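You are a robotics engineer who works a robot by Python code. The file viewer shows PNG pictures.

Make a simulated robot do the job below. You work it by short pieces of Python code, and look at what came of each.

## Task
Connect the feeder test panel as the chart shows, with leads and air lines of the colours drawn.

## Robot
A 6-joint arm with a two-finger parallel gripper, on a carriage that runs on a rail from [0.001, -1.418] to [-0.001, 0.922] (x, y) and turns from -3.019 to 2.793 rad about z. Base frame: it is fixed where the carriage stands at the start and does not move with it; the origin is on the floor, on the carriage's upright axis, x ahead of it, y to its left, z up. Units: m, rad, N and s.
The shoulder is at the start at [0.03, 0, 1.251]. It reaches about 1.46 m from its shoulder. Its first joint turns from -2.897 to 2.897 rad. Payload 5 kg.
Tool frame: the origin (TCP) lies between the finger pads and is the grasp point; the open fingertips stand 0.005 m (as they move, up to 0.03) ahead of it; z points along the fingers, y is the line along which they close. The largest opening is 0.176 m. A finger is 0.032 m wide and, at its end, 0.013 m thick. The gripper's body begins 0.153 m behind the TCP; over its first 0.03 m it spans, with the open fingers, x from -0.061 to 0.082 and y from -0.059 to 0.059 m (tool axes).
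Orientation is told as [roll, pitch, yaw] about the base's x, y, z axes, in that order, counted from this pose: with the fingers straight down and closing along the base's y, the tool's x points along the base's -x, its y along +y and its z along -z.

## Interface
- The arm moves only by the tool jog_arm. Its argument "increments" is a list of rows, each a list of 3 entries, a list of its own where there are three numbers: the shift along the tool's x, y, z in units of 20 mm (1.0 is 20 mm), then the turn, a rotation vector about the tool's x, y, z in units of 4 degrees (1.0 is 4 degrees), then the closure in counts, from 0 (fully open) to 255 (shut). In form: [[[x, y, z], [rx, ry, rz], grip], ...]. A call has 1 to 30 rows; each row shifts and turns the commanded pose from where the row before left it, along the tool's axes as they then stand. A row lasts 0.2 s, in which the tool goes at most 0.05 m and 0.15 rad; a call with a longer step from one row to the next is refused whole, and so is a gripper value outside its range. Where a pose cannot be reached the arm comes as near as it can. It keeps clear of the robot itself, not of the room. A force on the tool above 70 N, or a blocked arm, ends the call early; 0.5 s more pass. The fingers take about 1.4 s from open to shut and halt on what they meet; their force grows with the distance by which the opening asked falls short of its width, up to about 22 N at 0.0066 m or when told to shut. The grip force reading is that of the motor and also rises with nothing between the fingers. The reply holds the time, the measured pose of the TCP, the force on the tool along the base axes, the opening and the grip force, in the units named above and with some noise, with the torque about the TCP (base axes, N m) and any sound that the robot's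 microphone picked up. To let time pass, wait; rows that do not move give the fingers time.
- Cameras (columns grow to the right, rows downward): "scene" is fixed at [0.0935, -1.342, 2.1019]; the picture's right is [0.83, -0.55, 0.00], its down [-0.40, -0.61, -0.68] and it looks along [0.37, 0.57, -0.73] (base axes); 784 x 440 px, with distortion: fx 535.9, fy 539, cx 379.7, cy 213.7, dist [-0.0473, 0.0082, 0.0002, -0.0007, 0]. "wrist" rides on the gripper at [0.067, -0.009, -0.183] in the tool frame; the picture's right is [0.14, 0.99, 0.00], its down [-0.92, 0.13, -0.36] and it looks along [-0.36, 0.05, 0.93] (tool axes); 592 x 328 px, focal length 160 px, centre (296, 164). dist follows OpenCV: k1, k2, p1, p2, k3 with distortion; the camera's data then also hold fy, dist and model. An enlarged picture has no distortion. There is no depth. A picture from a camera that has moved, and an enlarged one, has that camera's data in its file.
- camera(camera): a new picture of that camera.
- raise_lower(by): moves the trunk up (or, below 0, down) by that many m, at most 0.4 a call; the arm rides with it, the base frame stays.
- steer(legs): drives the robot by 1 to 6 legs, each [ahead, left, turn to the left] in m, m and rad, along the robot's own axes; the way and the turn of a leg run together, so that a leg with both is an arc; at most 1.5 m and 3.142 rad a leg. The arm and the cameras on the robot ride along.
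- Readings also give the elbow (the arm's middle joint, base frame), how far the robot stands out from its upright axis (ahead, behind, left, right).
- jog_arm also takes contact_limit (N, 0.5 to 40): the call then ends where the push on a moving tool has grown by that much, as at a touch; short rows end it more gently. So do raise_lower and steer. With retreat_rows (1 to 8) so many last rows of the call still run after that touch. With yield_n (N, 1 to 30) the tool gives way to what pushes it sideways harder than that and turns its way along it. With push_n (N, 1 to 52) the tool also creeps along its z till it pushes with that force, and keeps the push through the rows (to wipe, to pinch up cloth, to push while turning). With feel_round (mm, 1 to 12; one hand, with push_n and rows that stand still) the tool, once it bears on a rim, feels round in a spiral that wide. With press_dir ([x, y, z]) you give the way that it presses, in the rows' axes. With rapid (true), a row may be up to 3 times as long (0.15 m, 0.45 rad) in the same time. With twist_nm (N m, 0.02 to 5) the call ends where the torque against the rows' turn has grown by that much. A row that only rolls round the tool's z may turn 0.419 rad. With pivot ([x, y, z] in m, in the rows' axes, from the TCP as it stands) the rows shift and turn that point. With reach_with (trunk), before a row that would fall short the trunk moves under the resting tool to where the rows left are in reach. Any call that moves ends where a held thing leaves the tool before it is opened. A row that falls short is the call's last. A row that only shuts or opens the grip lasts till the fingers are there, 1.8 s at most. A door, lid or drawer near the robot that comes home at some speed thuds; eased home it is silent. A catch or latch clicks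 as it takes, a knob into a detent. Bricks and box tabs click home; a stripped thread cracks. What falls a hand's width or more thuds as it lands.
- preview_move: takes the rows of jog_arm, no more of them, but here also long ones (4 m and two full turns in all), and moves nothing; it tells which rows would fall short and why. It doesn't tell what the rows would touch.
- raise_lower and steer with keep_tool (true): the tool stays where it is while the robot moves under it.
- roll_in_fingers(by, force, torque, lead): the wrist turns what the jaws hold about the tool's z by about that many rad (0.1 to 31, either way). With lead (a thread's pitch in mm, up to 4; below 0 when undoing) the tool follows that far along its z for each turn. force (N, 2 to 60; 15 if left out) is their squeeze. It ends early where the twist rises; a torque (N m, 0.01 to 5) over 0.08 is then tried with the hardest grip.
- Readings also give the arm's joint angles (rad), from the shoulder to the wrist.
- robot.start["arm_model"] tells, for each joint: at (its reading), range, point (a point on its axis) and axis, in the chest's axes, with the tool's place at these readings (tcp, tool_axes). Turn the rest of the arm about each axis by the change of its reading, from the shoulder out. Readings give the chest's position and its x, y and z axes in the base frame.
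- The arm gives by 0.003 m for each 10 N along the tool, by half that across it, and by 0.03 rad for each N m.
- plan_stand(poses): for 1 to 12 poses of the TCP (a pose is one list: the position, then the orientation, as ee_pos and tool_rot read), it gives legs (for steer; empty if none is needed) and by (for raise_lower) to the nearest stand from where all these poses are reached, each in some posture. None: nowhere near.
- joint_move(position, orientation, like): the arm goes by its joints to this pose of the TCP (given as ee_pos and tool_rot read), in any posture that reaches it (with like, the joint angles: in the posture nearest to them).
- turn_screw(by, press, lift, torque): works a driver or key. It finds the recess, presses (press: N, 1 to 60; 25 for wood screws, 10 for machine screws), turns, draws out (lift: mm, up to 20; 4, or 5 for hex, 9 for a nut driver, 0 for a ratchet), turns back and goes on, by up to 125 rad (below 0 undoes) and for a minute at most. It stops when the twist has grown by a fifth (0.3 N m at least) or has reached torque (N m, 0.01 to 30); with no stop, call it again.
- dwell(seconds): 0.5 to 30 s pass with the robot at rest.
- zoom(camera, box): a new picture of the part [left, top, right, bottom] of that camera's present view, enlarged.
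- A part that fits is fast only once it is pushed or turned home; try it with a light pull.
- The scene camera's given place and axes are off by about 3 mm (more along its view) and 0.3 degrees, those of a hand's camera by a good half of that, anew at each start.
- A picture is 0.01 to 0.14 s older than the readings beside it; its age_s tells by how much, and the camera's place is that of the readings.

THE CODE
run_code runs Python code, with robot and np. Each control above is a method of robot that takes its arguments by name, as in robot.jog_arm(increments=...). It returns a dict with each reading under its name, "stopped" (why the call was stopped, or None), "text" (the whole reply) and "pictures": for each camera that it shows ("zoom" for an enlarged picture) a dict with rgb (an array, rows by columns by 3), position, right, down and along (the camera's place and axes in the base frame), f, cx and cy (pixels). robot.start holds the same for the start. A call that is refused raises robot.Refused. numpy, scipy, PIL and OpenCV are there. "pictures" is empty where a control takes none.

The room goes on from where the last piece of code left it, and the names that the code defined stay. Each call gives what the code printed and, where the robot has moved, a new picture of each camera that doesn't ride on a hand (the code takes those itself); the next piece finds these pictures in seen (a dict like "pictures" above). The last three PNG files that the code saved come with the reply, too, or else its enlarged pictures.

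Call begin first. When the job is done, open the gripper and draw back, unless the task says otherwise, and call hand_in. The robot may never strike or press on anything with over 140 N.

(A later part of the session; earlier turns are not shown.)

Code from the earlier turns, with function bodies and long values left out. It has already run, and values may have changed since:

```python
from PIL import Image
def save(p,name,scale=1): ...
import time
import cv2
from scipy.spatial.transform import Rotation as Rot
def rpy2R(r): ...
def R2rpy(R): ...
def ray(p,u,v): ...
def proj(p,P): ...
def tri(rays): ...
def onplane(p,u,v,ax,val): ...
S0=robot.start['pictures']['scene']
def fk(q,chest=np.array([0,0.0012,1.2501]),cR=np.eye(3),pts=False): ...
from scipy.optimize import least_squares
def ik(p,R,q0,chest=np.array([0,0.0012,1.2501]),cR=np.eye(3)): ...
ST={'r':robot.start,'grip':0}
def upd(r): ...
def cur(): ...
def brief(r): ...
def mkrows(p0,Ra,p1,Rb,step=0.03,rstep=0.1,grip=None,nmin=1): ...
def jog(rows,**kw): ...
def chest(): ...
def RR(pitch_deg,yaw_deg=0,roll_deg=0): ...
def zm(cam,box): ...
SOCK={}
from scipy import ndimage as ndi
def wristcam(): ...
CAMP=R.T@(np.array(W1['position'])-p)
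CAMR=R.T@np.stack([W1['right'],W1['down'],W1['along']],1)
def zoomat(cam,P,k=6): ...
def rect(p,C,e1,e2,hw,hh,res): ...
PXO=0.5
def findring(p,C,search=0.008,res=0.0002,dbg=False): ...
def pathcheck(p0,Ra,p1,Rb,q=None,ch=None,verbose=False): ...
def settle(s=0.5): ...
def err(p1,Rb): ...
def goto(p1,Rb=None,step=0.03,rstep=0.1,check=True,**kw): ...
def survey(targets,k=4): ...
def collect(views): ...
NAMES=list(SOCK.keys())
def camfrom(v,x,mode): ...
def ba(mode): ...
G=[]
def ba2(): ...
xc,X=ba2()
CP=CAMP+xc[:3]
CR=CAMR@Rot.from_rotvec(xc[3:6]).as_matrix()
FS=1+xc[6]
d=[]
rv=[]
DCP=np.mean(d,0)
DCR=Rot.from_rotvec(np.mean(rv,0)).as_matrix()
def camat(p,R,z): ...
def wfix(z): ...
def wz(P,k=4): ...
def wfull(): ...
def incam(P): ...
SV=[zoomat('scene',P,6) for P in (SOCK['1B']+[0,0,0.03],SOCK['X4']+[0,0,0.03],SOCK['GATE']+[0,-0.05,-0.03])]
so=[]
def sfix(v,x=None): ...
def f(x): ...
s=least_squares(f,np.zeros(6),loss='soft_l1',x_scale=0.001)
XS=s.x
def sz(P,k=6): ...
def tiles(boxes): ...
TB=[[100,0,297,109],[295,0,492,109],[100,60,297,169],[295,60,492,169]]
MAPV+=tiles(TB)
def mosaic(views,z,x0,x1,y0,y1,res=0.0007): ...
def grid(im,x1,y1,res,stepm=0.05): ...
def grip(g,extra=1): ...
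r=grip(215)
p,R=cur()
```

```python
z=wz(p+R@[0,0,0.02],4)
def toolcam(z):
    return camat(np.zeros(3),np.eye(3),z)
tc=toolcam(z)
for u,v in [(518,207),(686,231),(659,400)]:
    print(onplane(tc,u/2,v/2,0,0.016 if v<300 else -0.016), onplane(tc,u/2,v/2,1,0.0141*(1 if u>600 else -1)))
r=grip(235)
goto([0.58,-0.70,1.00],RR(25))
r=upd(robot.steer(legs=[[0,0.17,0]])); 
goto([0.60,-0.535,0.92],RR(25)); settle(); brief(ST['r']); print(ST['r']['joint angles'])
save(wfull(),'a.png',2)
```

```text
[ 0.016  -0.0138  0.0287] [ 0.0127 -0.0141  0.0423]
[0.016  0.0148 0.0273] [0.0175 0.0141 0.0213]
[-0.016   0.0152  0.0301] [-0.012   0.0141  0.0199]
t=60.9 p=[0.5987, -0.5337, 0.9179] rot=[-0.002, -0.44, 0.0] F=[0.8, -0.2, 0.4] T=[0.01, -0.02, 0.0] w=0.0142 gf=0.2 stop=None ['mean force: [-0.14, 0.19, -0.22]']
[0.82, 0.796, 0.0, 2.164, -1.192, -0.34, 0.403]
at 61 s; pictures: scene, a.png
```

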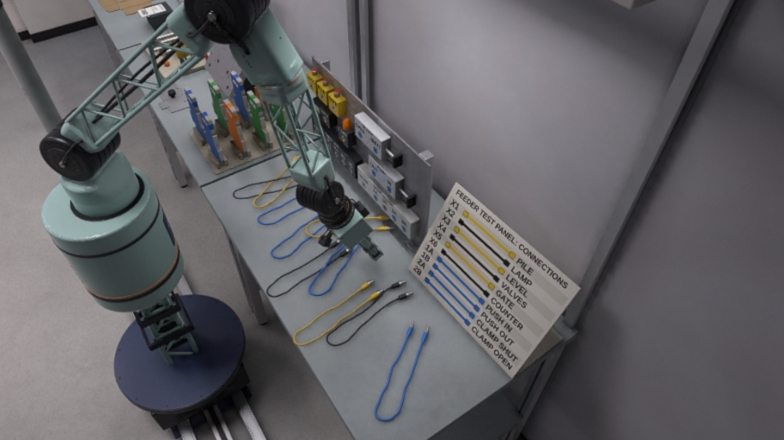

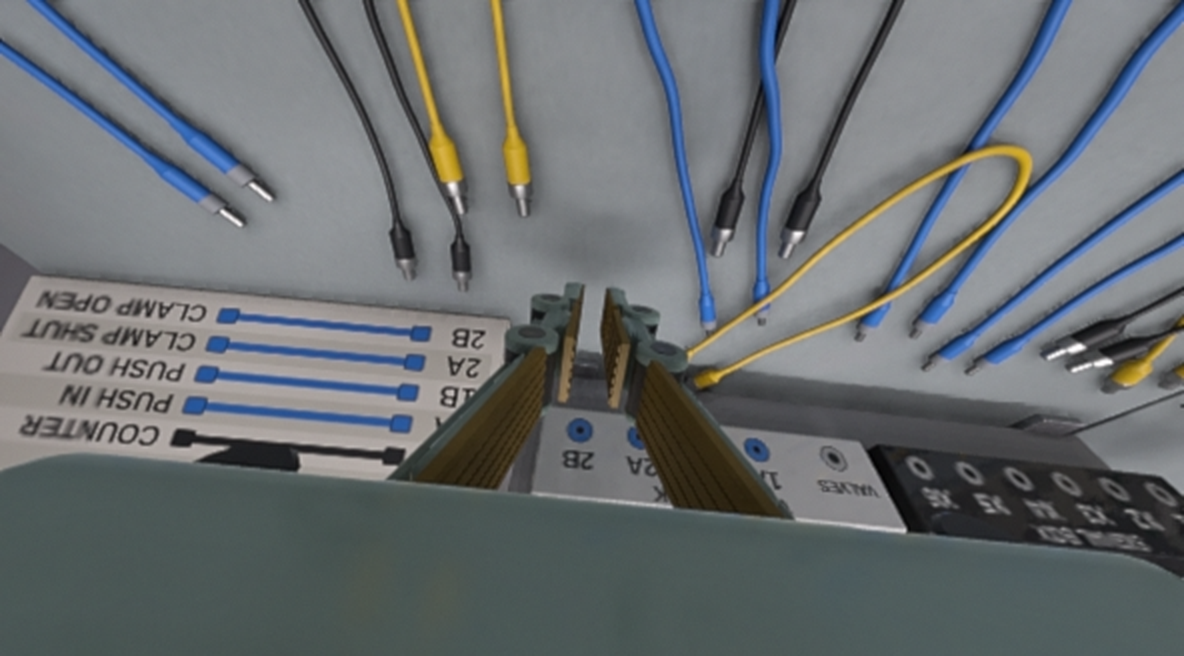

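```python
tp=np.array([0.60,-0.535,0.90]); tR=RR(25)
for i in range(3):
    r=goto(tp,tR); settle(); print(err(tp,tR))
p,R=cur()
r=jog(mkrows(p,R,p+[0,0,-0.03],R,step=0.001),contact_limit=3); brief(r)
r=settle(); brief(r)
p,R=cur(); r=jog(mkrows(p,R,p+[0,0,0.03],R,step=0.01)); brief(r)
```

```text
(array([ 0.0002, -0.0021,  0.0001]), array([ 0.0036,  0.0053, -0.0003]))
(array([-0.0001, -0.0002,  0.0007]), array([-0.0009, -0.0027, -0.0004]))
(array([ 0.    , -0.0002,  0.0006]), array([-0.0009, -0.0027, -0.0004]))
t=69.4 p=[0.6006, -0.5355, 0.8814] rot=[-0.001, -0.439, 0.0] F=[-0.4, 0.2, 0.2] T=[-0.01, 0.03, 0.03] w=0.0142 gf=0.2 stop=stopped in row 22: the force on the tool changed by as much as was asked; the commanded pose now lies on the row's line, as far along as the tool got ["joints allow a turn about the tool's z of: [2.618, -3.316]", "stopped in row 22: the force on the tool changed by as much as was asked; the commanded pose now lies on the row's line, as far along as the tool got"]
t=69.9 p=[0.6006, -0.5355, 0.8814] rot=[-0.001, -0.439, 0.0] F=[0.3, -0.2, 0.5] T=[0.01, 0.01, -0.01] w=0.0142 gf=0.0 stop=None ['mean force: [0.24, 0.25, 0.11]']
t=71.5 p=[0.6023, -0.5356, 0.9117] rot=[-0.001, -0.438, 0.0] F=[-0.1, 0.4, -0.1] T=[0.0, 0.04, -0.01] w=0.0142 gf=0.0 stop=None ["joints allow a turn about the tool's z of: [2.618, -3.316]"]
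at 71 s; pictures: scene
```

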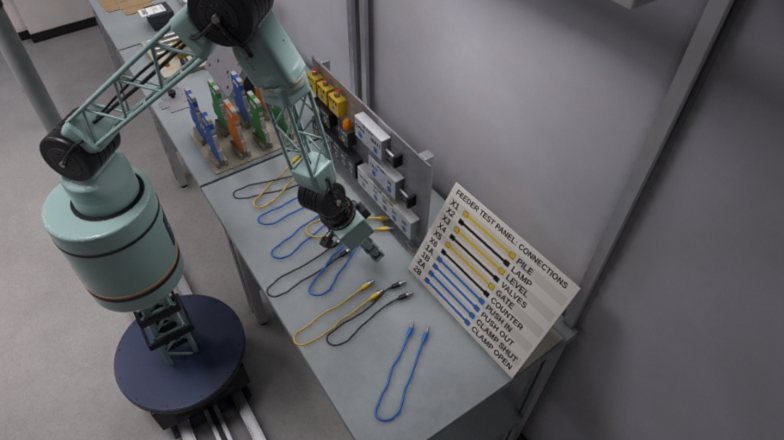

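```python
ZB=0.849
def ortho(v,C,yaw,hw=0.045,hh=0.02,res=0.0001):
    a=np.array([np.cos(yaw),np.sin(yaw),0]); b=np.array([np.sin(yaw),-np.cos(yaw),0])
    im=rect(v,C,a,b,hw,hh,res).copy()
    for t in np.arange(-hw,hw+1e-6,0.005):
        u=int(round((t+hw)/res)); cv2.line(im,(u,0),(u,10),(255,0,0),1); cv2.putText(im,f'{t*1000:.0f}',(u-8,22),0,0.35,(255,0,0),1)
    for t in np.arange(-hh,hh+1e-6,0.005):
        w_=int(round((t+hh)/res)); cv2.line(im,(0,w_),(10,w_),(255,0,0),1); cv2.putText(im,f'{t*1000:.0f}',(12,w_+4),0,0.35,(255,0,0),1)
    return im
grip(215)
goto([0.62,-0.58,0.93],RR(20)); settle()
vY1=wz([0.545,-0.587,0.856],6); vB1=wz([0.64,-0.435,0.855],6)
goto([0.60,-0.66,0.97],RR(20)); settle()
vY2=wz([0.545,-0.587,0.856],6);vB2=wz([0.565,-0.77,0.855],6)
goto([0.61,-0.76,0.97],RR(18)); settle()
vY3=wz([0.545,-0.587,0.856],6);vB3=wz([0.565,-0.77,0.855],6)
ims=[ortho(v,[0.545,-0.587,0.856],np.radians(5)) for v in (vY1,vY2,vY3)]
ims2=[ortho(v,[0.565,-0.772,0.855],np.radians(33)) for v in (vB2,vB3)]
Image.fromarray(np.vstack(ims)).save('a.png'); Image.fromarray(np.vstack(ims2)).save('b.png')
Image.fromarray(np.hstack([vY1['rgb'],vB3['rgb']])).save('c.png')
print([v['position'] for v in (vY1,vY2,vY3)])
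```

```text
[array([ 0.4945, -0.5884,  1.0782]), array([ 0.4733, -0.6678,  1.1216]), array([ 0.4888, -0.7707,  1.1234])]
at 77 s; pictures: scene, a.png, b.png, c.png
```

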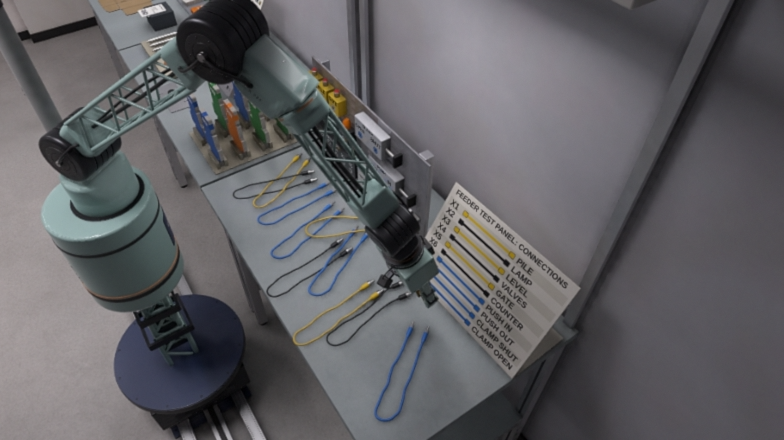

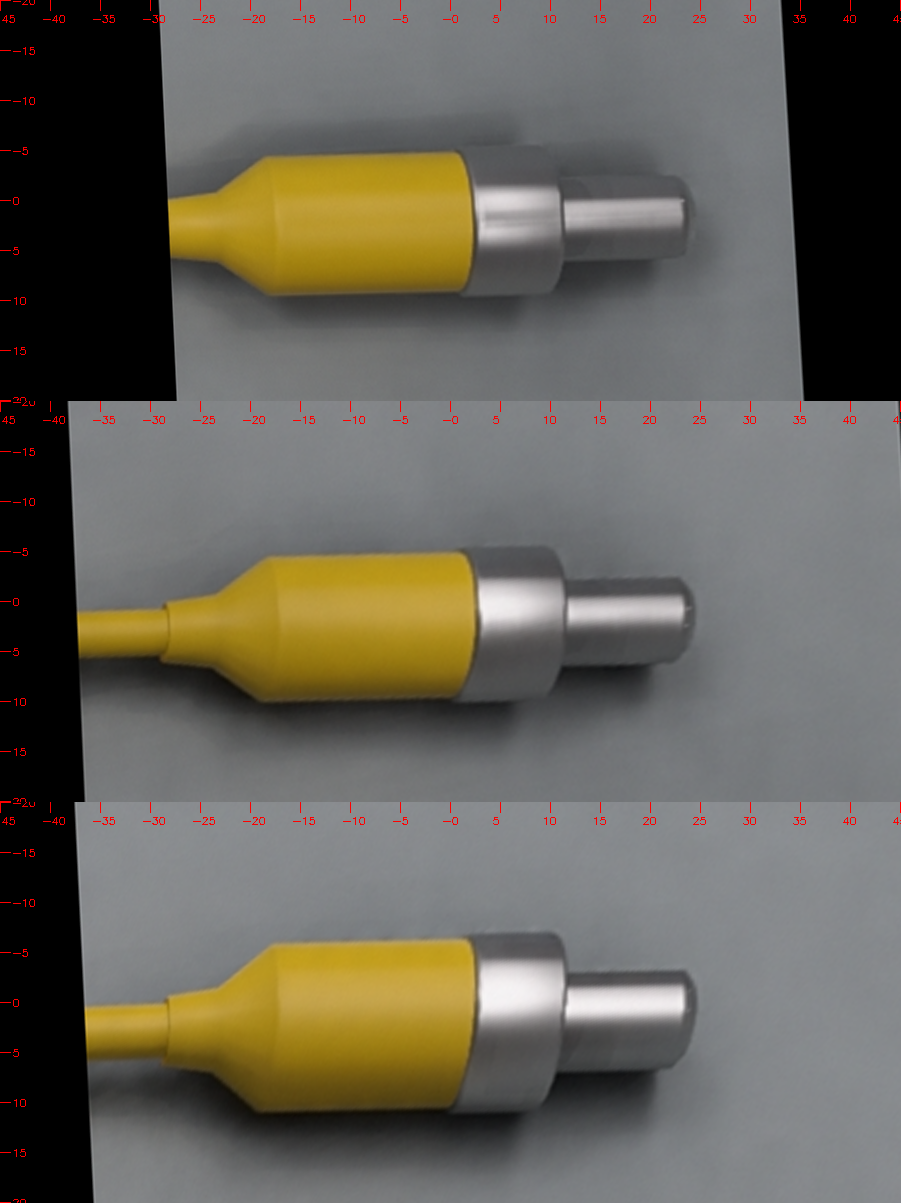

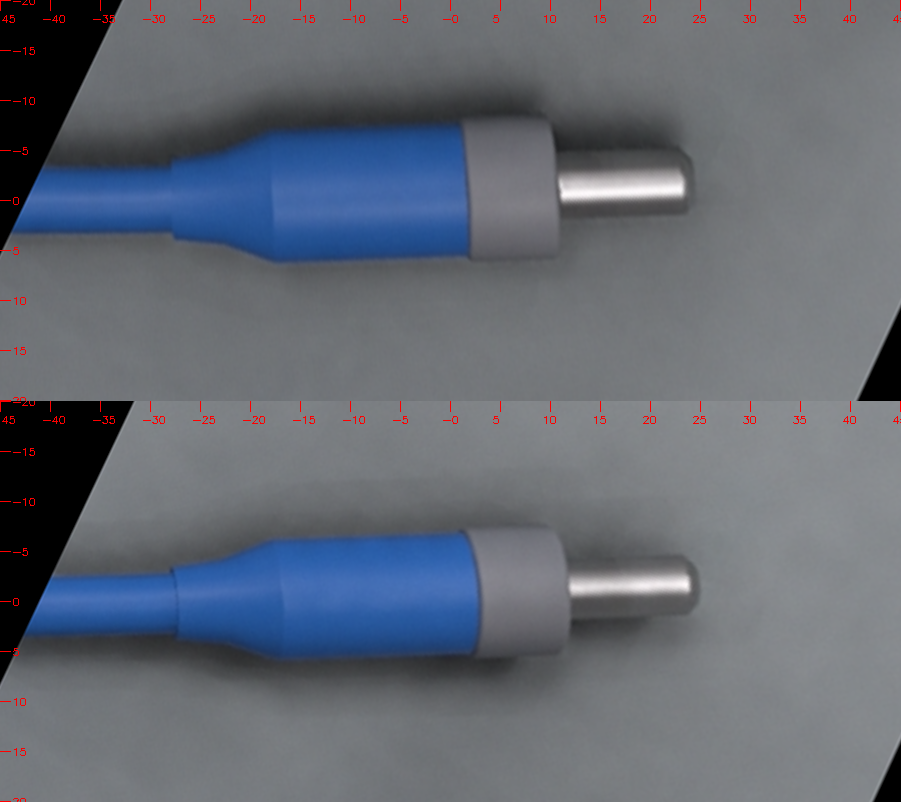

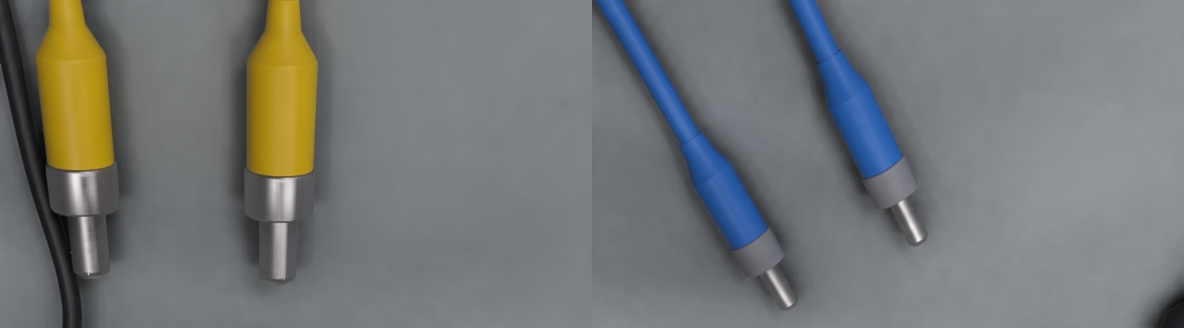

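```python
DIM={'e':dict(rp=0.004,rc=0.0075,rb=0.007,rt=0.0035,lp=0.014,sc=-0.009,sb=-0.028,st=-0.033),
     'a':dict(rp=0.003,rc=0.0065,rb=0.006,rt=0.0042,lp=0.014,sc=-0.009,sb=-0.028,st=-0.033)}
def axis_of(yaw,el): return np.array([np.cos(el)*np.cos(yaw),np.cos(el)*np.sin(yaw),np.sin(el)])
def plugpts(O,a,c,D,parts='btcfpe'):
    w=c-O; wp=w-a*(w@a); d=np.linalg.norm(wp); u=wp/d; n=np.cross(a,u)
    P=[];T=[];W=[];L=[]
    def sil(s0,r0,s1,r1,N,wt,lab):
        for sg in (1,-1):
            for t in np.linspace(0,1,N):
                s=s0+(s1-s0)*t; r=r0+(r1-r0)*t; k=(r1-r0)/(s1-s0)
                cs=np.clip((r+k*(w@a-s))/d,-0.95,0.95); e=u*cs+sg*n*np.sqrt(1-cs*cs)
                P.append(O+a*s+r*e);T.append(a+k*e);W.append(wt);L.append(lab)
    def arc(s,r,N,wt,lab,lim=1.1):
        for ph in np.linspace(-lim,lim,N):
            P.append(O+a*s+r*(u*np.cos(ph)+n*np.sin(ph)));T.append(-u*np.sin(ph)+n*np.cos(ph));W.append(wt);L.append(lab)
    if 'b' in parts: sil(D['sb']+0.002,D['rb'],D['sc']-0.002,D['rb'],9,1,'b')
    if 't' in parts:
        k=(D['rb']-D['rt'])/(D['sb']-D['st'])
        if abs(k*(w@a))/d<0.6: sil(D['st']+0.001,D['rt']+k*0.001,D['sb']-0.001,D['rb']-k*0.001,3,0.5,'t')
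    behind=(w@a)<0
    if 'c' in parts: arc(D['sc'],D['rb'] if behind else D['rc'],11,1,'c')
    if 'f' in parts: arc(-0.0002,D['rc']-0.0001,9,0.5,'f'); sil(D['sc']+0.002,D['rc'],-0.002,D['rc'],3,0.5,'g')
    if 'p' in parts:
        h=(D['rc']-0.5*D['rp'])*max(0,-(w@a))/d+0.001
        if h<0.011: sil(h,D['rp'],D['lp']-0.002,D['rp'],6,0.6,'p')
    if 'e' in parts and behind: arc(D['lp']-0.0005,D['rp']-0.0003,7,0.5,'e',0.9)
    return np.array(P),np.array(T),np.array(W),L
def fitplug(views,x0,kind,sig=(0.01,0.01,0.0003,0.3,0.01),parts='btcfpe',rng=(0.003,0.002,0.001,0.0006,0.0004),posefn=None,ret=False):
    D=DIM[kind]; x=np.array(x0,float); x0=x.copy()
    posefn=posefn or (lambda x:(x[:3],axis_of(x[3],x[4])))
    ims=[ndi.gaussian_filter(np.sqrt(np.asarray(v['rgb']).astype(np.float32))*16,(0.8,0.8,0)) for v in views]
    for rg in rng:
        tg=[]
        for v,im in zip(views,ims):
            O,a=posefn(x); P,T,W,L=plugpts(O,a,v['position'],D,parts)
            uv=proj(v,P); t=proj(v,P+T*1e-4)-uv; t/=np.linalg.norm(t,axis=1)[:,None]; nn=np.stack([-t[:,1],t[:,0]],1)
            sc=v['f']/((O-v['position'])@v['along']); N=max(rg*sc,2); ds=np.arange(-N-1,N+1.01,0.25)
            Q=uv[:,None]+ds[None,:,None]*nn[:,None]
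            prof=0
            for off in (-1.5,0,1.5):
                Qo=Q+off*t[:,None]
                prof=prof+np.stack([ndi.map_coordinates(im[...,k],[Qo[...,1]-PXO,Qo[...,0]-PXO],order=1,mode='nearest') for k in range(3)],-1)/3
            g=np.gradient(prof,axis=1)*4; gl=g.mean(-1); gc=np.linalg.norm(g-gl[...,None],axis=-1)
            gm=np.sqrt(gl**2+(1.5*gc)**2)
            sco=gm*np.exp(-0.5*(ds/N)**2); j=sco.argmax(1); st=gm[np.arange(len(j)),j]
            H,Wd=im.shape[:2]; inside=(uv[:,0]>3)&(uv[:,0]<Wd-3)&(uv[:,1]>3)&(uv[:,1]<H-3)
            tg.append((uv+ds[j][:,None]*nn,nn,W*np.clip(st/8,0,1)*inside,sc,len(P)))
        def f(x):
            O,a=posefn(x); out=[]
            for v,(q,nn,W,sc,n) in zip(views,tg):
                P=plugpts(O,a,v['position'],D,parts)[0]
                if len(P)!=n: out.append(np.ones(n)*3); continue
                out.append(((proj(v,P)-q)*nn).sum(1)/sc/0.0002*W)
            return np.r_[np.concatenate(out)]
        def f2(x):
            r=f(x); r=np.sign(r)*np.sqrt(2*np.log1p(r*r/2))
            return np.r_[r,(x-x0)/np.array(sig)]
        s=least_squares(f2,x,x_scale=np.minimum(np.array(sig),[0.001 if ss<0.0105 and i<3 else 0.03 for i,ss in enumerate(sig)]),max_nfev=12,diff_step=None); x=s.x
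    r=f(x); Wall=np.concatenate([t[2] for t in tg]); m=Wall>0.2
    q=dict(rms=float(np.median(np.abs(r[m]/Wall[m]))*0.2) if m.any() else 9,n=int(m.sum()),N=len(m))
    if ret: return x,q,tg
    return x,q
def overlay(v,O,a,kind,crop=0.045,scale=None,parts='btcfpe',marks=()):
    P,T,W,L=plugpts(O,a,v['position'],DIM[kind],parts); uv=proj(v,P)
    c=proj(v,O-a*0.008); sc=v['f']/((O-v['position'])@v['along']); h=crop*sc*0.75
    S=420/(2*h); M=np.array([[S,0,210-S*(c[0]-PXO)],[0,S,210-S*(c[1]-PXO)]])
    im=cv2.warpAffine(np.asarray(v['rgb']).astype(np.uint8),M,(420,420),flags=cv2.INTER_CUBIC)
    im=(255*(im/255.)**0.75).astype(np.uint8)
    for u in uv: cv2.circle(im,tuple(np.round((u-c)*S+210).astype(int).tolist()),1,(255,0,0),-1)
    for m in marks: cv2.drawMarker(im,tuple(np.round((proj(v,m)-c)*S+210).astype(int).tolist()),(0,255,0),cv2.MARKER_CROSS,9,1)
    return im
out=[]
for vs,x0,kd in [([vY1,vY2,vY3],[0.554,-0.588,0.856,np.radians(6),0],'e'),([vB2,vB3],[0.573,-0.766,0.855,np.radians(34),0],'a')]:
    t=time.time()
    x,q=fitplug(vs,x0,kd,sig=(0.01,0.01,0.005,0.3,0.1)); print(x,q,time.time()-t)
    for v in vs:
        x1,q=fitplug([v],x,kd); print('  ',x1,q); out.append(overlay(v,x1[:3],axis_of(*x1[3:]),kd))
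Image.fromarray(np.hstack([out[0],out[2],out[4]])).save('a.png')
```

```text
[ 0.5547 -0.5882  0.8552  0.1113 -0.0261] {'rms': 0.1170764621585748, 'n': 198, 'N': 207} 1.9693951606750488
   [ 0.5547 -0.5882  0.8551  0.105  -0.0289] {'rms': 0.056275182003589067, 'n': 62, 'N': 69}
   [ 0.5546 -0.5882  0.8552  0.1183 -0.0249] {'rms': 0.06998505171332375, 'n': 69, 'N': 69}
   [ 0.5547 -0.5878  0.8552  0.1256 -0.025 ] {'rms': 0.06960486170331297, 'n': 69, 'N': 69}
[ 0.5732 -0.7657  0.8538  0.5974 -0.0282] {'rms': 0.07494102035475644, 'n': 135, 'N': 138} 0.9083213806152344
   [ 0.5732 -0.7658  0.8537  0.5948 -0.0287] {'rms': 0.06665368879213855, 'n': 67, 'N': 69}
   [ 0.5734 -0.7656  0.8537  0.5982 -0.0296] {'rms': 0.06853774680899496, 'n': 68, 'N': 69}
at 77 s; pictures: a.png
```

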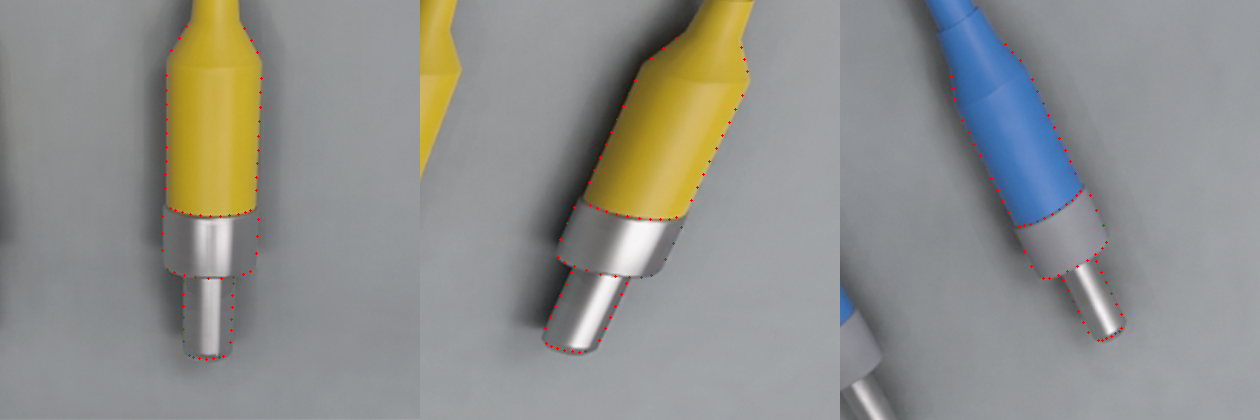

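```python
goto([0.55,-0.68,1.2],RR(35))
grip(0)
goto([0.55,-0.68,1.45],RR(100)); settle(); U1=wfull(); print(ST['r']['joint angles'],ST['r']['elbow'])
save(U1,'a.png',2)
goto([0.55,-0.68,1.30],RR(100)); settle(); U2=wfull(); save(U2,'b.png',2)
goto([0.55,-0.62,1.2],RR(30)); grip(215)
```

```text
[1.258, 0.536, 0.0, 2.119, -1.211, -1.576, 0.457] [0.1443, -0.4309, 1.7827]
at 92 s; pictures: scene, a.png, b.png
```

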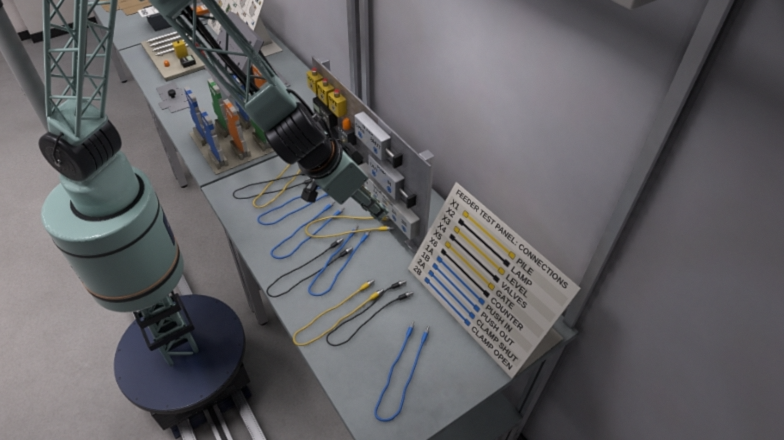

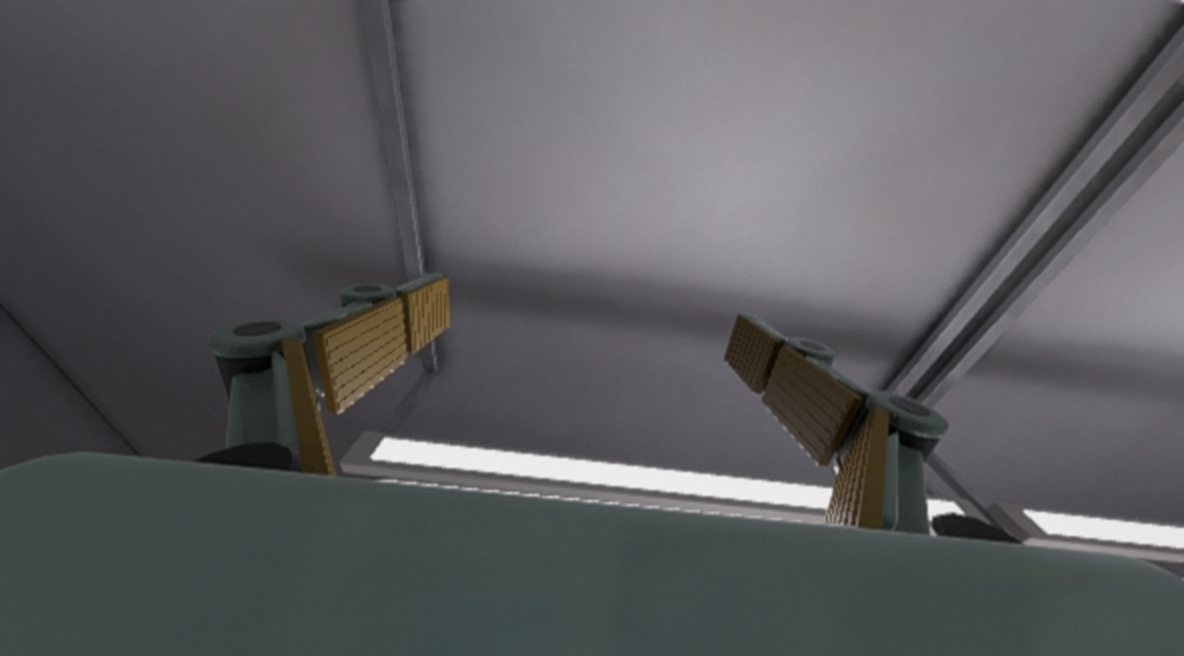

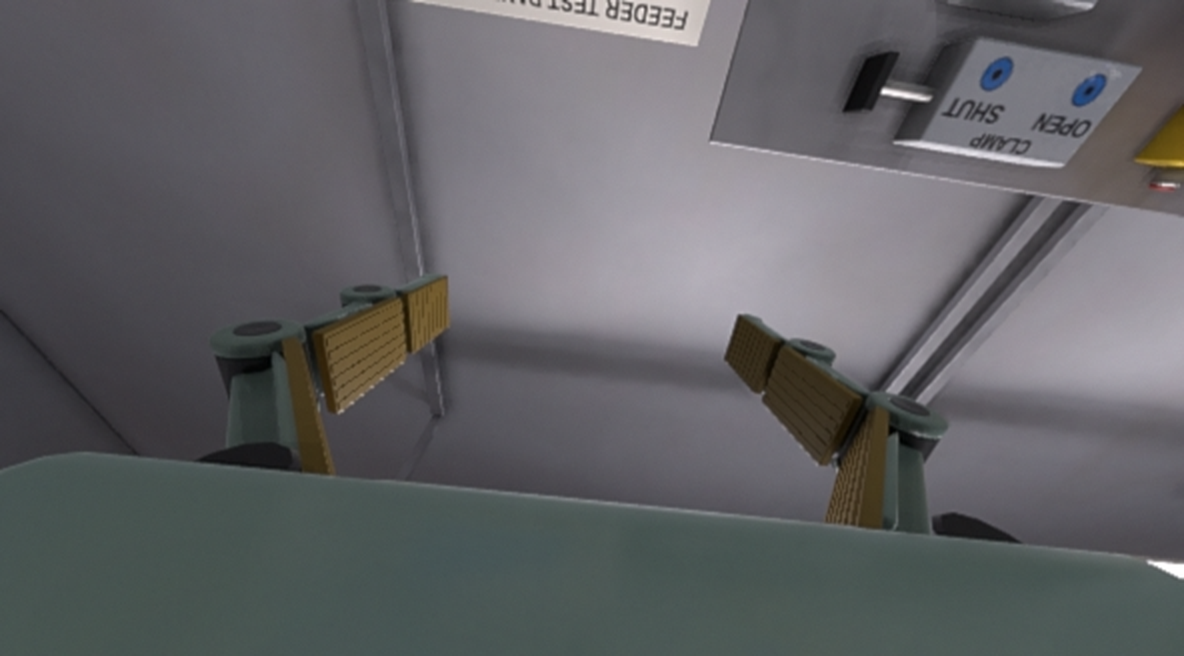

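```python
S0c=sfix(S0)
for w_ in [(365,432),(342,465)]:
    print(tri([ray(U1,w_[0]/2,w_[1]/2),ray(S0c,632,8)]))
r=upd(robot.steer(legs=[[0,0.50,0]])); settle(); brief(r)
goto([0.55,-0.05,1.17],RR(25)); settle(); print(ST['r']['joint angles'])
N1=wfull(); save(N1,'a.png',2)
N2=sz([0.55,0.05,1.1],3); save(N2,'b.png',1.5)
```

```text
(array([ 0.7118, -0.9852,  1.7846]), [0.0039701777152570585, 0.003970177715257138])
(array([ 0.6725, -1.0034,  1.8077]), [0.0015516916060351483, 0.0015516916060354206])
t=95.0 p=[0.5542, -0.1075, 1.1976] rot=[0.004, -0.526, 0.009] F=[0.6, -0.2, -0.1] T=[0.02, 0.0, 0.03] w=0.0273 gf=0.1 stop=None 
[0.909, 0.41, 0.0, 2.108, -2.325, -0.475, 1.532]
at 97 s; pictures: scene, a.png, b.png
```

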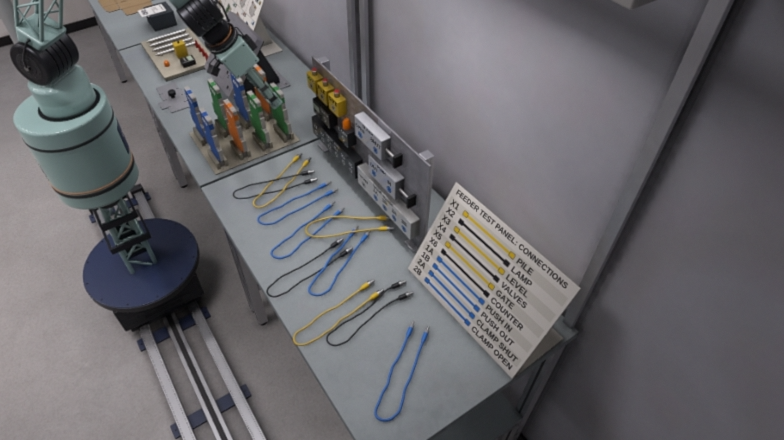

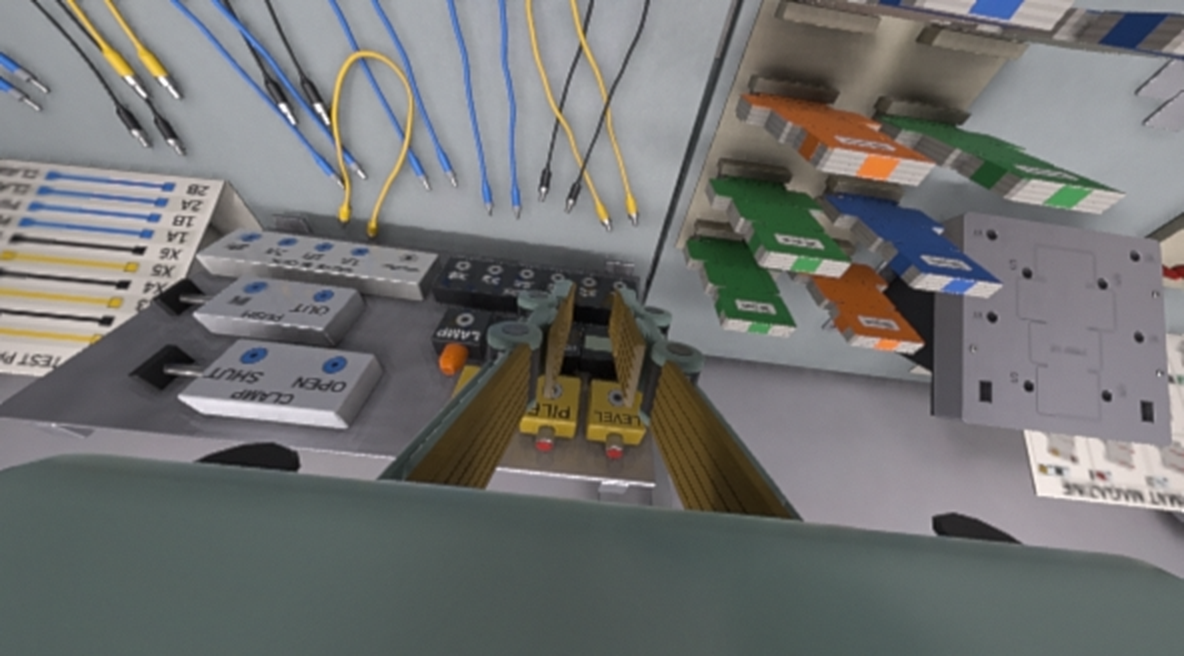

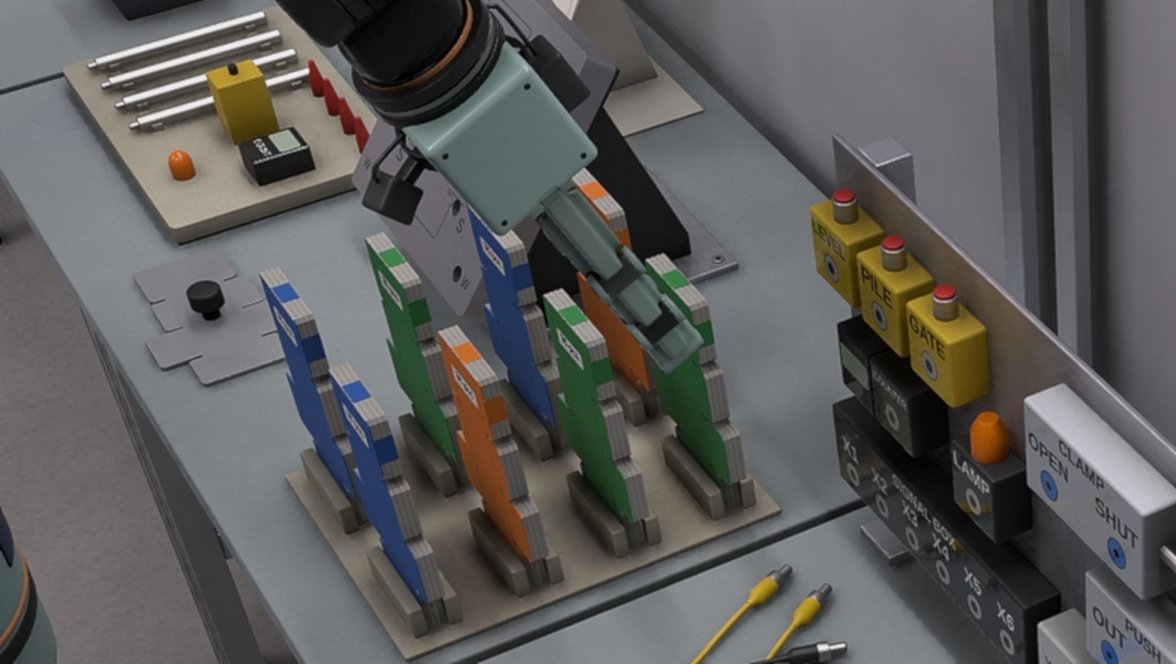

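```python
p,R=cur()
def intool(v,u,w_,ax,val):
    o,d=ray(v,u,w_); o=R.T@(o-p); d=R.T@d; return o+d*(val-o[ax])/d[ax]
for nm,(u,v) in dict(bump=(590,95),bump2=(545,35),bodycorner=(597,158),bodyc2=(500,235),bodyc3=(404,130),cam=(410,224),cam2=(362,203),tipfront=(703,340),tiprear=(668,370)).items():
    print(nm,[intool(N2,u/1.5,v/1.5,1,yy).round(3) for yy in (-0.059,-0.027,0,0.02)])
for a,b in [((727,325),(700,298)),((800,266),(590,340)),((833,170),(482,378))]:
    print(tri([ray(N1,a[0]/2,a[1]/2),ray(N2,b[0]/1.5,b[1]/1.5)]))
print(onplane(N2,740/1.5,485/1.5,2,0.87),onplane(N2,440/1.5,600/1.5,2,0.87))
```

```text
bump [array([-0.057, -0.059, -0.194]), array([-0.059, -0.027, -0.172]), array([-0.06 ,  0.   , -0.154]), array([-0.062,  0.02 , -0.14 ])]
bump2 [array([-0.058, -0.059, -0.243]), array([-0.06 , -0.027, -0.222]), array([-0.061,  0.   , -0.204]), array([-0.063,  0.02 , -0.192])]
bodycorner [array([-0.037, -0.059, -0.159]), array([-0.038, -0.027, -0.136]), array([-0.039,  0.   , -0.117]), array([-0.04 ,  0.02 , -0.102])]
bodyc2 [array([ 0.037, -0.059, -0.162]), array([ 0.038, -0.027, -0.139]), array([ 0.038,  0.   , -0.12 ]), array([ 0.038,  0.02 , -0.106])]
bodyc3 [array([ 0.038, -0.059, -0.255]), array([ 0.039, -0.027, -0.234]), array([ 0.039,  0.   , -0.217]), array([ 0.039,  0.02 , -0.204])]
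cam [array([ 0.072, -0.059, -0.207]), array([ 0.073, -0.027, -0.185]), array([ 0.075,  0.   , -0.167]), array([ 0.075,  0.02 , -0.154])]
cam2 [array([ 0.084, -0.059, -0.237]), array([ 0.085, -0.027, -0.216]), array([ 0.087,  0.   , -0.199]), array([ 0.088,  0.02 , -0.186])]
tipfront [array([-0.016, -0.059, -0.003]), array([-0.017, -0.027,  0.024]), array([-0.017,  0.   ,  0.047]), array([-0.018,  0.02 ,  0.064])]
tiprear [array([ 0.014, -0.059, -0.003]), array([ 0.014, -0.027,  0.024]), array([0.014, 0.   , 0.047]), array([0.014, 0.02 , 0.063])]
(array([0.6484, 0.1042, 1.0561]), [0.0016715370119237906, 0.0016715370119238604])
(array([0.5802, 0.1617, 1.0173]), [0.004449188179554753, 0.004449188179554586])
(array([0.4796, 0.1147, 1.0489]), [0.003679822200876757, 0.0036798222008767255])
[0.6593 0.1095 0.87  ] [0.4011 0.1126 0.87  ]
at 97 s; pictures: none, as the robot has not moved
```

```python
def ikC(p,R,cy,cz=1.25):
    best=None
    for q4 in (-1.2,-2.2,0,1.2):
        az=-np.arctan2(p[1]-cy,p[0]-0.1)
        q,e=ik(np.array(p,float),R,[az,0.7,0,2.1,q4,-0.5,-q4-az],np.array([0,cy,cz]))
        if e<1e-4 and q[5]<0: return q
    return None
for th in (20,25):
  for P,yw in [((0.68,0,0.882),0),((0.55,0,0.882),0),((0.42,0,0.882),0),((0.62,0,0.882),30),((0.62,0,0.882),-40),((0.68,0,0.96),0),((0.68,0,1.15),0)]:
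    print(th,P,yw,end=': ')
    for off in (0.1,0.2,0.3,0.4,0.5,0.6,0.7):
        q=ikC(P,RR(th,yw),off); print('  none          ' if q is None else f'({q[3]:.2f} {q[4]:5.2f} {q[5]:5.2f})',end=' ')
    print()
```

```text
20 (0.68, 0, 0.882) 0: (2.33 -0.18 -0.35) (2.28 -0.41 -0.30) (2.18 -0.76 -0.24) (2.06 -1.30 -0.21) (1.91 -1.89 -0.25) (1.73 -2.28 -0.34) (1.52 -2.51 -0.47) 
20 (0.55, 0, 0.882) 0:   none           (2.53 -0.30 -0.54) (2.42 -0.52 -0.42) (2.28 -0.87 -0.32) (2.12 -1.42 -0.27) (1.93 -1.97 -0.31) (1.72 -2.32 -0.42) 
20 (0.42, 0, 0.882) 0:   none             none             none           (2.46 -0.74 -0.43) (2.28 -1.19 -0.33) (2.08 -1.75 -0.32) (1.86 -2.19 -0.40) 
20 (0.62, 0, 0.882) 30: (2.40 -0.72 -0.39) (2.31 -1.04 -0.34) (2.20 -1.48 -0.32) (2.06 -1.91 -0.35) (1.89 -2.24 -0.44) (1.69 -2.45 -0.56) (1.46 -2.59 -0.71) 
20 (0.62, 0, 0.882) -40: (2.42  0.53 -0.42) (2.39  0.39 -0.40) (2.32  0.28 -0.34) (2.22  0.17 -0.25) (2.08 -0.01 -0.14) (1.92 -1.18 -0.04) (1.73 -2.64 -0.14) 
20 (0.68, 0, 0.96) 0: (2.34 -0.30 -0.22) (2.28 -0.69 -0.19) (2.19 -1.25 -0.18) (2.07 -1.83 -0.21) (1.91 -2.22 -0.30) (1.73 -2.45 -0.41) (1.52 -2.59 -0.55) 
20 (0.68, 0, 1.15) 0: (2.25 -2.82 -0.20) (2.20 -2.66 -0.26) (2.11 -2.62 -0.34) (1.99 -2.63 -0.43) (1.84 -2.67 -0.54) (1.66 -2.71 -0.65) (1.45 -2.74 -0.78) 
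25 (0.68, 0, 0.882) 0: (2.39 -0.17 -0.51) (2.33 -0.36 -0.45) (2.23 -0.62 -0.38) (2.11 -0.99 -0.32) (1.95 -1.48 -0.30) (1.77 -1.93 -0.35) (1.56 -2.25 -0.46) 
25 (0.55, 0, 0.882) 0:   none             none           (2.46 -0.51 -0.56) (2.32 -0.80 -0.44) (2.15 -1.20 -0.37) (1.96 -1.68 -0.37) (1.75 -2.07 -0.44) 
25 (0.42, 0, 0.882) 0:   none             none             none           (2.49 -0.76 -0.55) (2.30 -1.12 -0.43) (2.10 -1.57 -0.40) (1.88 -1.98 -0.45) 
25 (0.62, 0, 0.882) 30: (2.43 -0.71 -0.52) (2.34 -0.99 -0.45) (2.22 -1.36 -0.41) (2.07 -1.76 -0.43) (1.90 -2.08 -0.50) (1.69 -2.31 -0.61) (1.46 -2.47 -0.75) 
25 (0.62, 0, 0.882) -40: (2.47  0.52 -0.56) (2.44  0.38 -0.55) (2.37  0.26 -0.49) (2.27  0.14 -0.40) (2.14 -0.01 -0.29) (1.98 -0.29 -0.17) (1.80 -1.31 -0.09) 
25 (0.68, 0, 0.96) 0: (2.40 -0.23 -0.37) (2.34 -0.50 -0.33) (2.24 -0.86 -0.29) (2.11 -1.34 -0.27) (1.96 -1.81 -0.31) (1.78 -2.15 -0.40) (1.57 -2.37 -0.51) 
25 (0.68, 0, 1.15) 0: (2.32 -2.17 -0.10) (2.26 -2.16 -0.19) (2.17 -2.25 -0.28) (2.04 -2.35 -0.38) (1.89 -2.45 -0.48) (1.71 -2.53 -0.59) (1.50 -2.60 -0.72)
at 97 s; pictures: none, as the robot has not moved
```

```python
def ikA(p,R,cy,cz=1.25):
    az=-np.arctan2(p[1]-cy,p[0]-0.1); yw=np.arctan2(R[0,1]*-1,R[1,1])
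    for q6 in (-az-yw,-az-yw+2*np.pi,-az-yw-2*np.pi):
        if abs(q6)>3.6: continue
        q,e=ik(np.array(p,float),R,[az,0.9,0,1.5,0.2,0.6,q6],np.array([0,cy,cz]))
        if e<1e-4 and q[5]>0: return q
    return None
for P,yw in [((0.68,0,0.882),0),((0.42,0,0.882),0),((0.55,0,0.882),45),((0.55,0,0.882),90),((0.55,0,0.882),135),((0.55,0,0.882),-45),((0.55,0,0.882),-90),((0.45,0,0.882),-135),((0.45,0,0.882),-180),((0.68,0,0.96),0),((0.68,0,1.15),0),((0.5,0,1.45),0)]:
    print(P,yw,end=': ')
    for off in (0.55,0.65,0.75,0.85,0.95):
        q=ikA(P,RR(20,yw),off); print('  none                ' if q is None else f'({q[3]:.2f} {q[4]:5.2f} {q[5]:5.2f} {q[6]:5.2f})',end=' ')
    print()
```

```text
(0.68, 0, 0.882) 0: (1.82  1.03  0.29 -1.77) (1.63  0.73  0.41 -1.54) (1.39  0.56  0.55 -1.41) (1.10  0.45  0.73 -1.32) (0.65  0.36  1.00 -1.23) 
(0.42, 0, 0.882) 0: (2.18  1.67  0.31 -2.75) (1.97  1.14  0.35 -2.26) (1.74  0.80  0.46 -1.95) (1.48  0.60  0.61 -1.75) (1.16  0.48  0.79 -1.62) 
(0.55, 0, 0.882) 45: (1.82  0.67  0.57 -2.35) (1.60  0.53  0.71 -2.25) (1.34  0.44  0.88 -2.18) (1.00  0.37  1.09 -2.11) (0.29  0.32  1.49 -2.00) 
(0.55, 0, 0.882) 90: (1.63  0.29  0.84 -2.70) (1.39  0.23  1.00 -2.70) (1.09  0.19  1.19 -2.70) (0.61  0.16  1.48 -2.69)   none                 
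(0.55, 0, 0.882) 135:   none                   none                   none                 (0.49 -0.07  1.58  2.94)   none                 
(0.55, 0, 0.882) -45:   none                   none                 (1.74  0.53  0.14 -0.72) (1.50  0.32  0.29 -0.55) (1.22  0.23  0.48 -0.51) 
(0.55, 0, 0.882) -90: (2.04 -1.52  0.27  2.36) (1.88 -1.15  0.26  1.88) (1.69 -0.79  0.31  1.42) (1.46 -0.52  0.41  1.07) (1.18 -0.35  0.55  0.83) 
(0.45, 0, 0.882) -135: (2.02 -0.94  0.44  2.50) (1.85 -0.80  0.50  2.24) (1.65 -0.67  0.58  2.00) (1.41 -0.56  0.68  1.80) (1.11 -0.46  0.83  1.62) 
(0.45, 0, 0.882) -180: (1.83 -0.40  0.69  2.69) (1.63 -0.38  0.80  2.56) (1.40 -0.36  0.93  2.44) (1.10 -0.33  1.09  2.32) (0.65 -0.31  1.33  2.19) 
(0.68, 0, 0.96) 0: (1.83  0.79  0.35 -1.53) (1.63  0.61  0.48 -1.41) (1.40  0.50  0.62 -1.34) (1.10  0.41  0.80 -1.28) (0.65  0.35  1.06 -1.21) 
(0.68, 0, 1.15) 0: (1.76  0.46  0.59 -1.15) (1.56  0.42  0.71 -1.17) (1.32  0.38  0.85 -1.18) (1.01  0.35  1.03 -1.16) (0.46  0.31  1.33 -1.11) 
(0.5, 0, 1.45) 0: (1.66  0.33  1.07 -1.13) (1.46  0.33  1.16 -1.18) (1.22  0.33  1.27 -1.20) (0.88  0.32  1.43 -1.20)   none
at 97 s; pictures: none, as the robot has not moved
```

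```python
goto([0.47,-0.2,1.30],RR(25))
tp=np.array([0.47,-0.22,1.30]); tR=RR(20)
q=ikA(tp,tR,chest()[0][1]); qa=np.array(ST['r']['joint angles']); print(qa,q)
for s in np.linspace(0,1,7): print(fk(qa+(q-qa)*s,*chest())[0],end=' ')
r=upd(robot.joint_move(position=tp.tolist(),orientation=R2rpy(tR).tolist(),like=q.tolist())); brief(r); print(r['joint angles'])
def cy(): return ST['r']['chest position'][1]
def carriage(y,keep=False,**kw):
    d=min(y,0.915)-cy()
    if abs(d)<0.005: return
    r=upd(robot.steer(legs=[[0,float(d),0]],**({'keep_tool':True} if keep else {}),**kw))
    if r['stopped']: brief(r)
    return r
carriage(0.42+0.1,keep=True); brief(ST['r']); print(ST['r']['joint angles'],ST['r']['chest position'],ST['r']['robot x, y, heading'])
carriage(0.76); brief(ST['r'])
```

```text
[ 1.138  0.384  0.     1.798 -2.604 -0.846  1.674] [ 1.1038  0.4147  0.      1.7203  0.4053  0.886  -1.3435]
[ 0.4692 -0.1996  1.3016] [ 0.5504 -0.3028  1.3716] [ 0.5357 -0.4059  1.425 ] [ 0.4629 -0.4591  1.4219] [ 0.3994 -0.4338  1.367 ] [ 0.4007 -0.3389  1.3067] [ 0.4772 -0.2155  1.3013] t=106.6 p=[0.4703, -0.2189, 1.3012] rot=[0.001, -0.349, 0.002] F=[0.2, 0.2, -0.5] T=[-0.03, -0.03, -0.03] w=0.0273 gf=0.0 stop=None 
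[1.114, 0.417, 0.0, 1.719, 0.407, 0.888, -1.346]
t=109.3 p=[0.4698, -0.2193, 1.3011] rot=[0.001, -0.35, 0.001] F=[-0.7, -1.0, 0.6] T=[-0.01, 0.01, 0.0] w=0.0273 gf=0.1 stop=None 
[1.166, 0.536, 0.0, 1.506, 0.386, 0.991, -1.354] [-0.0001, 0.5207, 1.2509] [-0.0011, 0.5227, 0.012]
t=111.5 p=[0.469, 0.0166, 1.3001] rot=[0.001, -0.35, 0.0] F=[-0.5, -0.4, 0.7] T=[0.03, 0.0, -0.02] w=0.0273 gf=0.0 stop=None
at 112 s; pictures: scene
```

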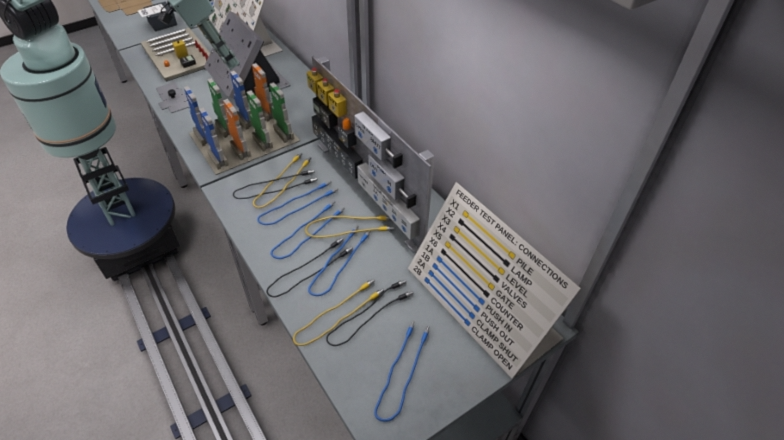

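```python
ZB=0.8482; ZAX={'e':0.8552,'a':0.8540}; TIPZ=0.029
def kindof(col): return 'a' if col=='b' else 'e'
def cmask(im,col):
    im=im.astype(np.float32); r,g,b=im[...,0],im[...,1],im[...,2]
    if col=='y': return np.clip(((r+g)/2-b)/((r+g)/2+10)*2.5,0,1)
    if col=='b': return np.clip((b-r)/(b+10)*2.8-0.15,0,1)
    l=im.mean(-1); bg=np.percentile(l[l>3],65); return np.clip((0.75-l/bg)*3.5,0,1)*(l>3)
def coarse(v,O,yaw,col,dxy=0.012,dyaw=25,z=None):
    D=DIM[kindof(col)]; res=0.0004; hw=0.06; z=ZAX[kindof(col)] if z is None else z
    C=np.array([O[0],O[1],z]); best=(-1e9,)
    s=np.arange(-0.040,0.010,res); t=np.arange(-0.013,0.013+1e-6,res); Sg,Tg=np.meshgrid(s,t)
    rr=np.interp(Sg,[-0.04,D['st'],D['sb'],0.01],[D['rt']*0.85,D['rt'],D['rb'],D['rb']])
    T=np.where((np.abs(Tg)<rr)&(Sg<D['sc']+0.002),1.,0.); T[(np.abs(Tg)>rr+0.0008)&(np.abs(Tg)<rr+0.004)]=-0.7; T[(Sg>D['sc']+0.004)&(np.abs(Tg)<D['rb'])]=-0.8
    T=T.astype(np.float32)
    for yw in yaw+np.radians(np.arange(-dyaw,dyaw+1,3)):
        a=np.array([np.cos(yw),np.sin(yw),0]); b=np.array([-np.sin(yw),np.cos(yw),0])
        m=cmask(rect(v,C,a,b,hw,0.013+dxy,res),col); sc=cv2.matchTemplate(m,T,cv2.TM_CCORR)
        so_=-hw+np.arange(sc.shape[1])*res+0.040; to=-dxy+np.arange(sc.shape[0])*res
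        sc[:,np.abs(so_)>dxy]=-1e9; i,j=np.unravel_index(sc.argmax(),sc.shape)
        if sc[i,j]>best[0]: best=(sc[i,j],C+a*so_[j]+b*to[i],yw)
    return np.r_[best[1],best[2],0],best[0]/T.clip(0).sum()
def grasp_pose(O,yaw,th=20,sfront=-0.003,zc=None,lat=0):
    R=RR(th,np.degrees(yaw)); a=axis_of(yaw,0)
    corner=np.array([O[0],O[1],0])+a*(sfront-0.032*np.cos(np.radians(th)))+R[:,1]*lat; corner[2]=ZB+0.0005 if zc is None else zc
    return corner-R@np.array([0.016,0,TIPZ]),R
def fine(p,R,tol=0.0006,rtol=0.006,n=3):
    for i in range(n):
        settle(); e,er=err(p,R)
        if np.linalg.norm(e)<tol and np.linalg.norm(er)<rtol: break
        goto(p,R,check=False)
    else: settle()
    return err(p,R)
PK={}
def hover(O,yawdeg,col,th=20,h=0.06,g=215,dxy=0.012,dyaw=25):
    kd=kindof(col); yaw=np.radians(yawdeg); O=np.array([O[0],O[1],ZAX[kd]])
    gp,gR=grasp_pose(O,yaw,th)
    if ST['grip']!=g: grip(g)
    p,R=cur()
    if np.linalg.norm((p-gp)[:2])>0.06 and p[2]>gp[2]+h+0.06: goto(gp+[0,0,h+0.06],gR)
    goto(gp+[0,0,h],gR); settle()
    v=wz(O-axis_of(yaw,0)*0.012,4.5)
    x,sc=coarse(v,O,yaw,col,dxy,dyaw); x,q=fitplug([v],x,kd)
    PK.update(x=x,col=col,kd=kd,th=th,v=v)
    print('plug',x[:3],'yaw',round(np.degrees(x[3]),1),'el',round(np.degrees(x[4]),1),'score',round(float(sc),2),q)
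    return overlay(v,x[:3],axis_of(*x[3:]),kd)
def show(*ims,name='a.png'):
    H=max(i.shape[0] for i in ims); ims=[np.pad(np.asarray(i).astype(np.uint8),((0,H-i.shape[0]),(0,0),(0,0))) for i in ims]
    Image.fromarray(np.hstack(ims)).save(name)
goto([0.55,-0.02,1.15],RR(20,15))
im=hover([0.648,0.006],25,'y'); show(im,wfull()['rgb']); print(ST['r']['joint angles'])
```

```text
plug [0.6377 0.0052 0.855 ] yaw 24.4 el 0.2 score 0.99 {'rms': 0.09638043196971191, 'n': 64, 'N': 69}
[1.038, 1.025, 0.0, 1.318, 0.49, 0.819, -1.808]
at 116 s; pictures: scene, a.png
```

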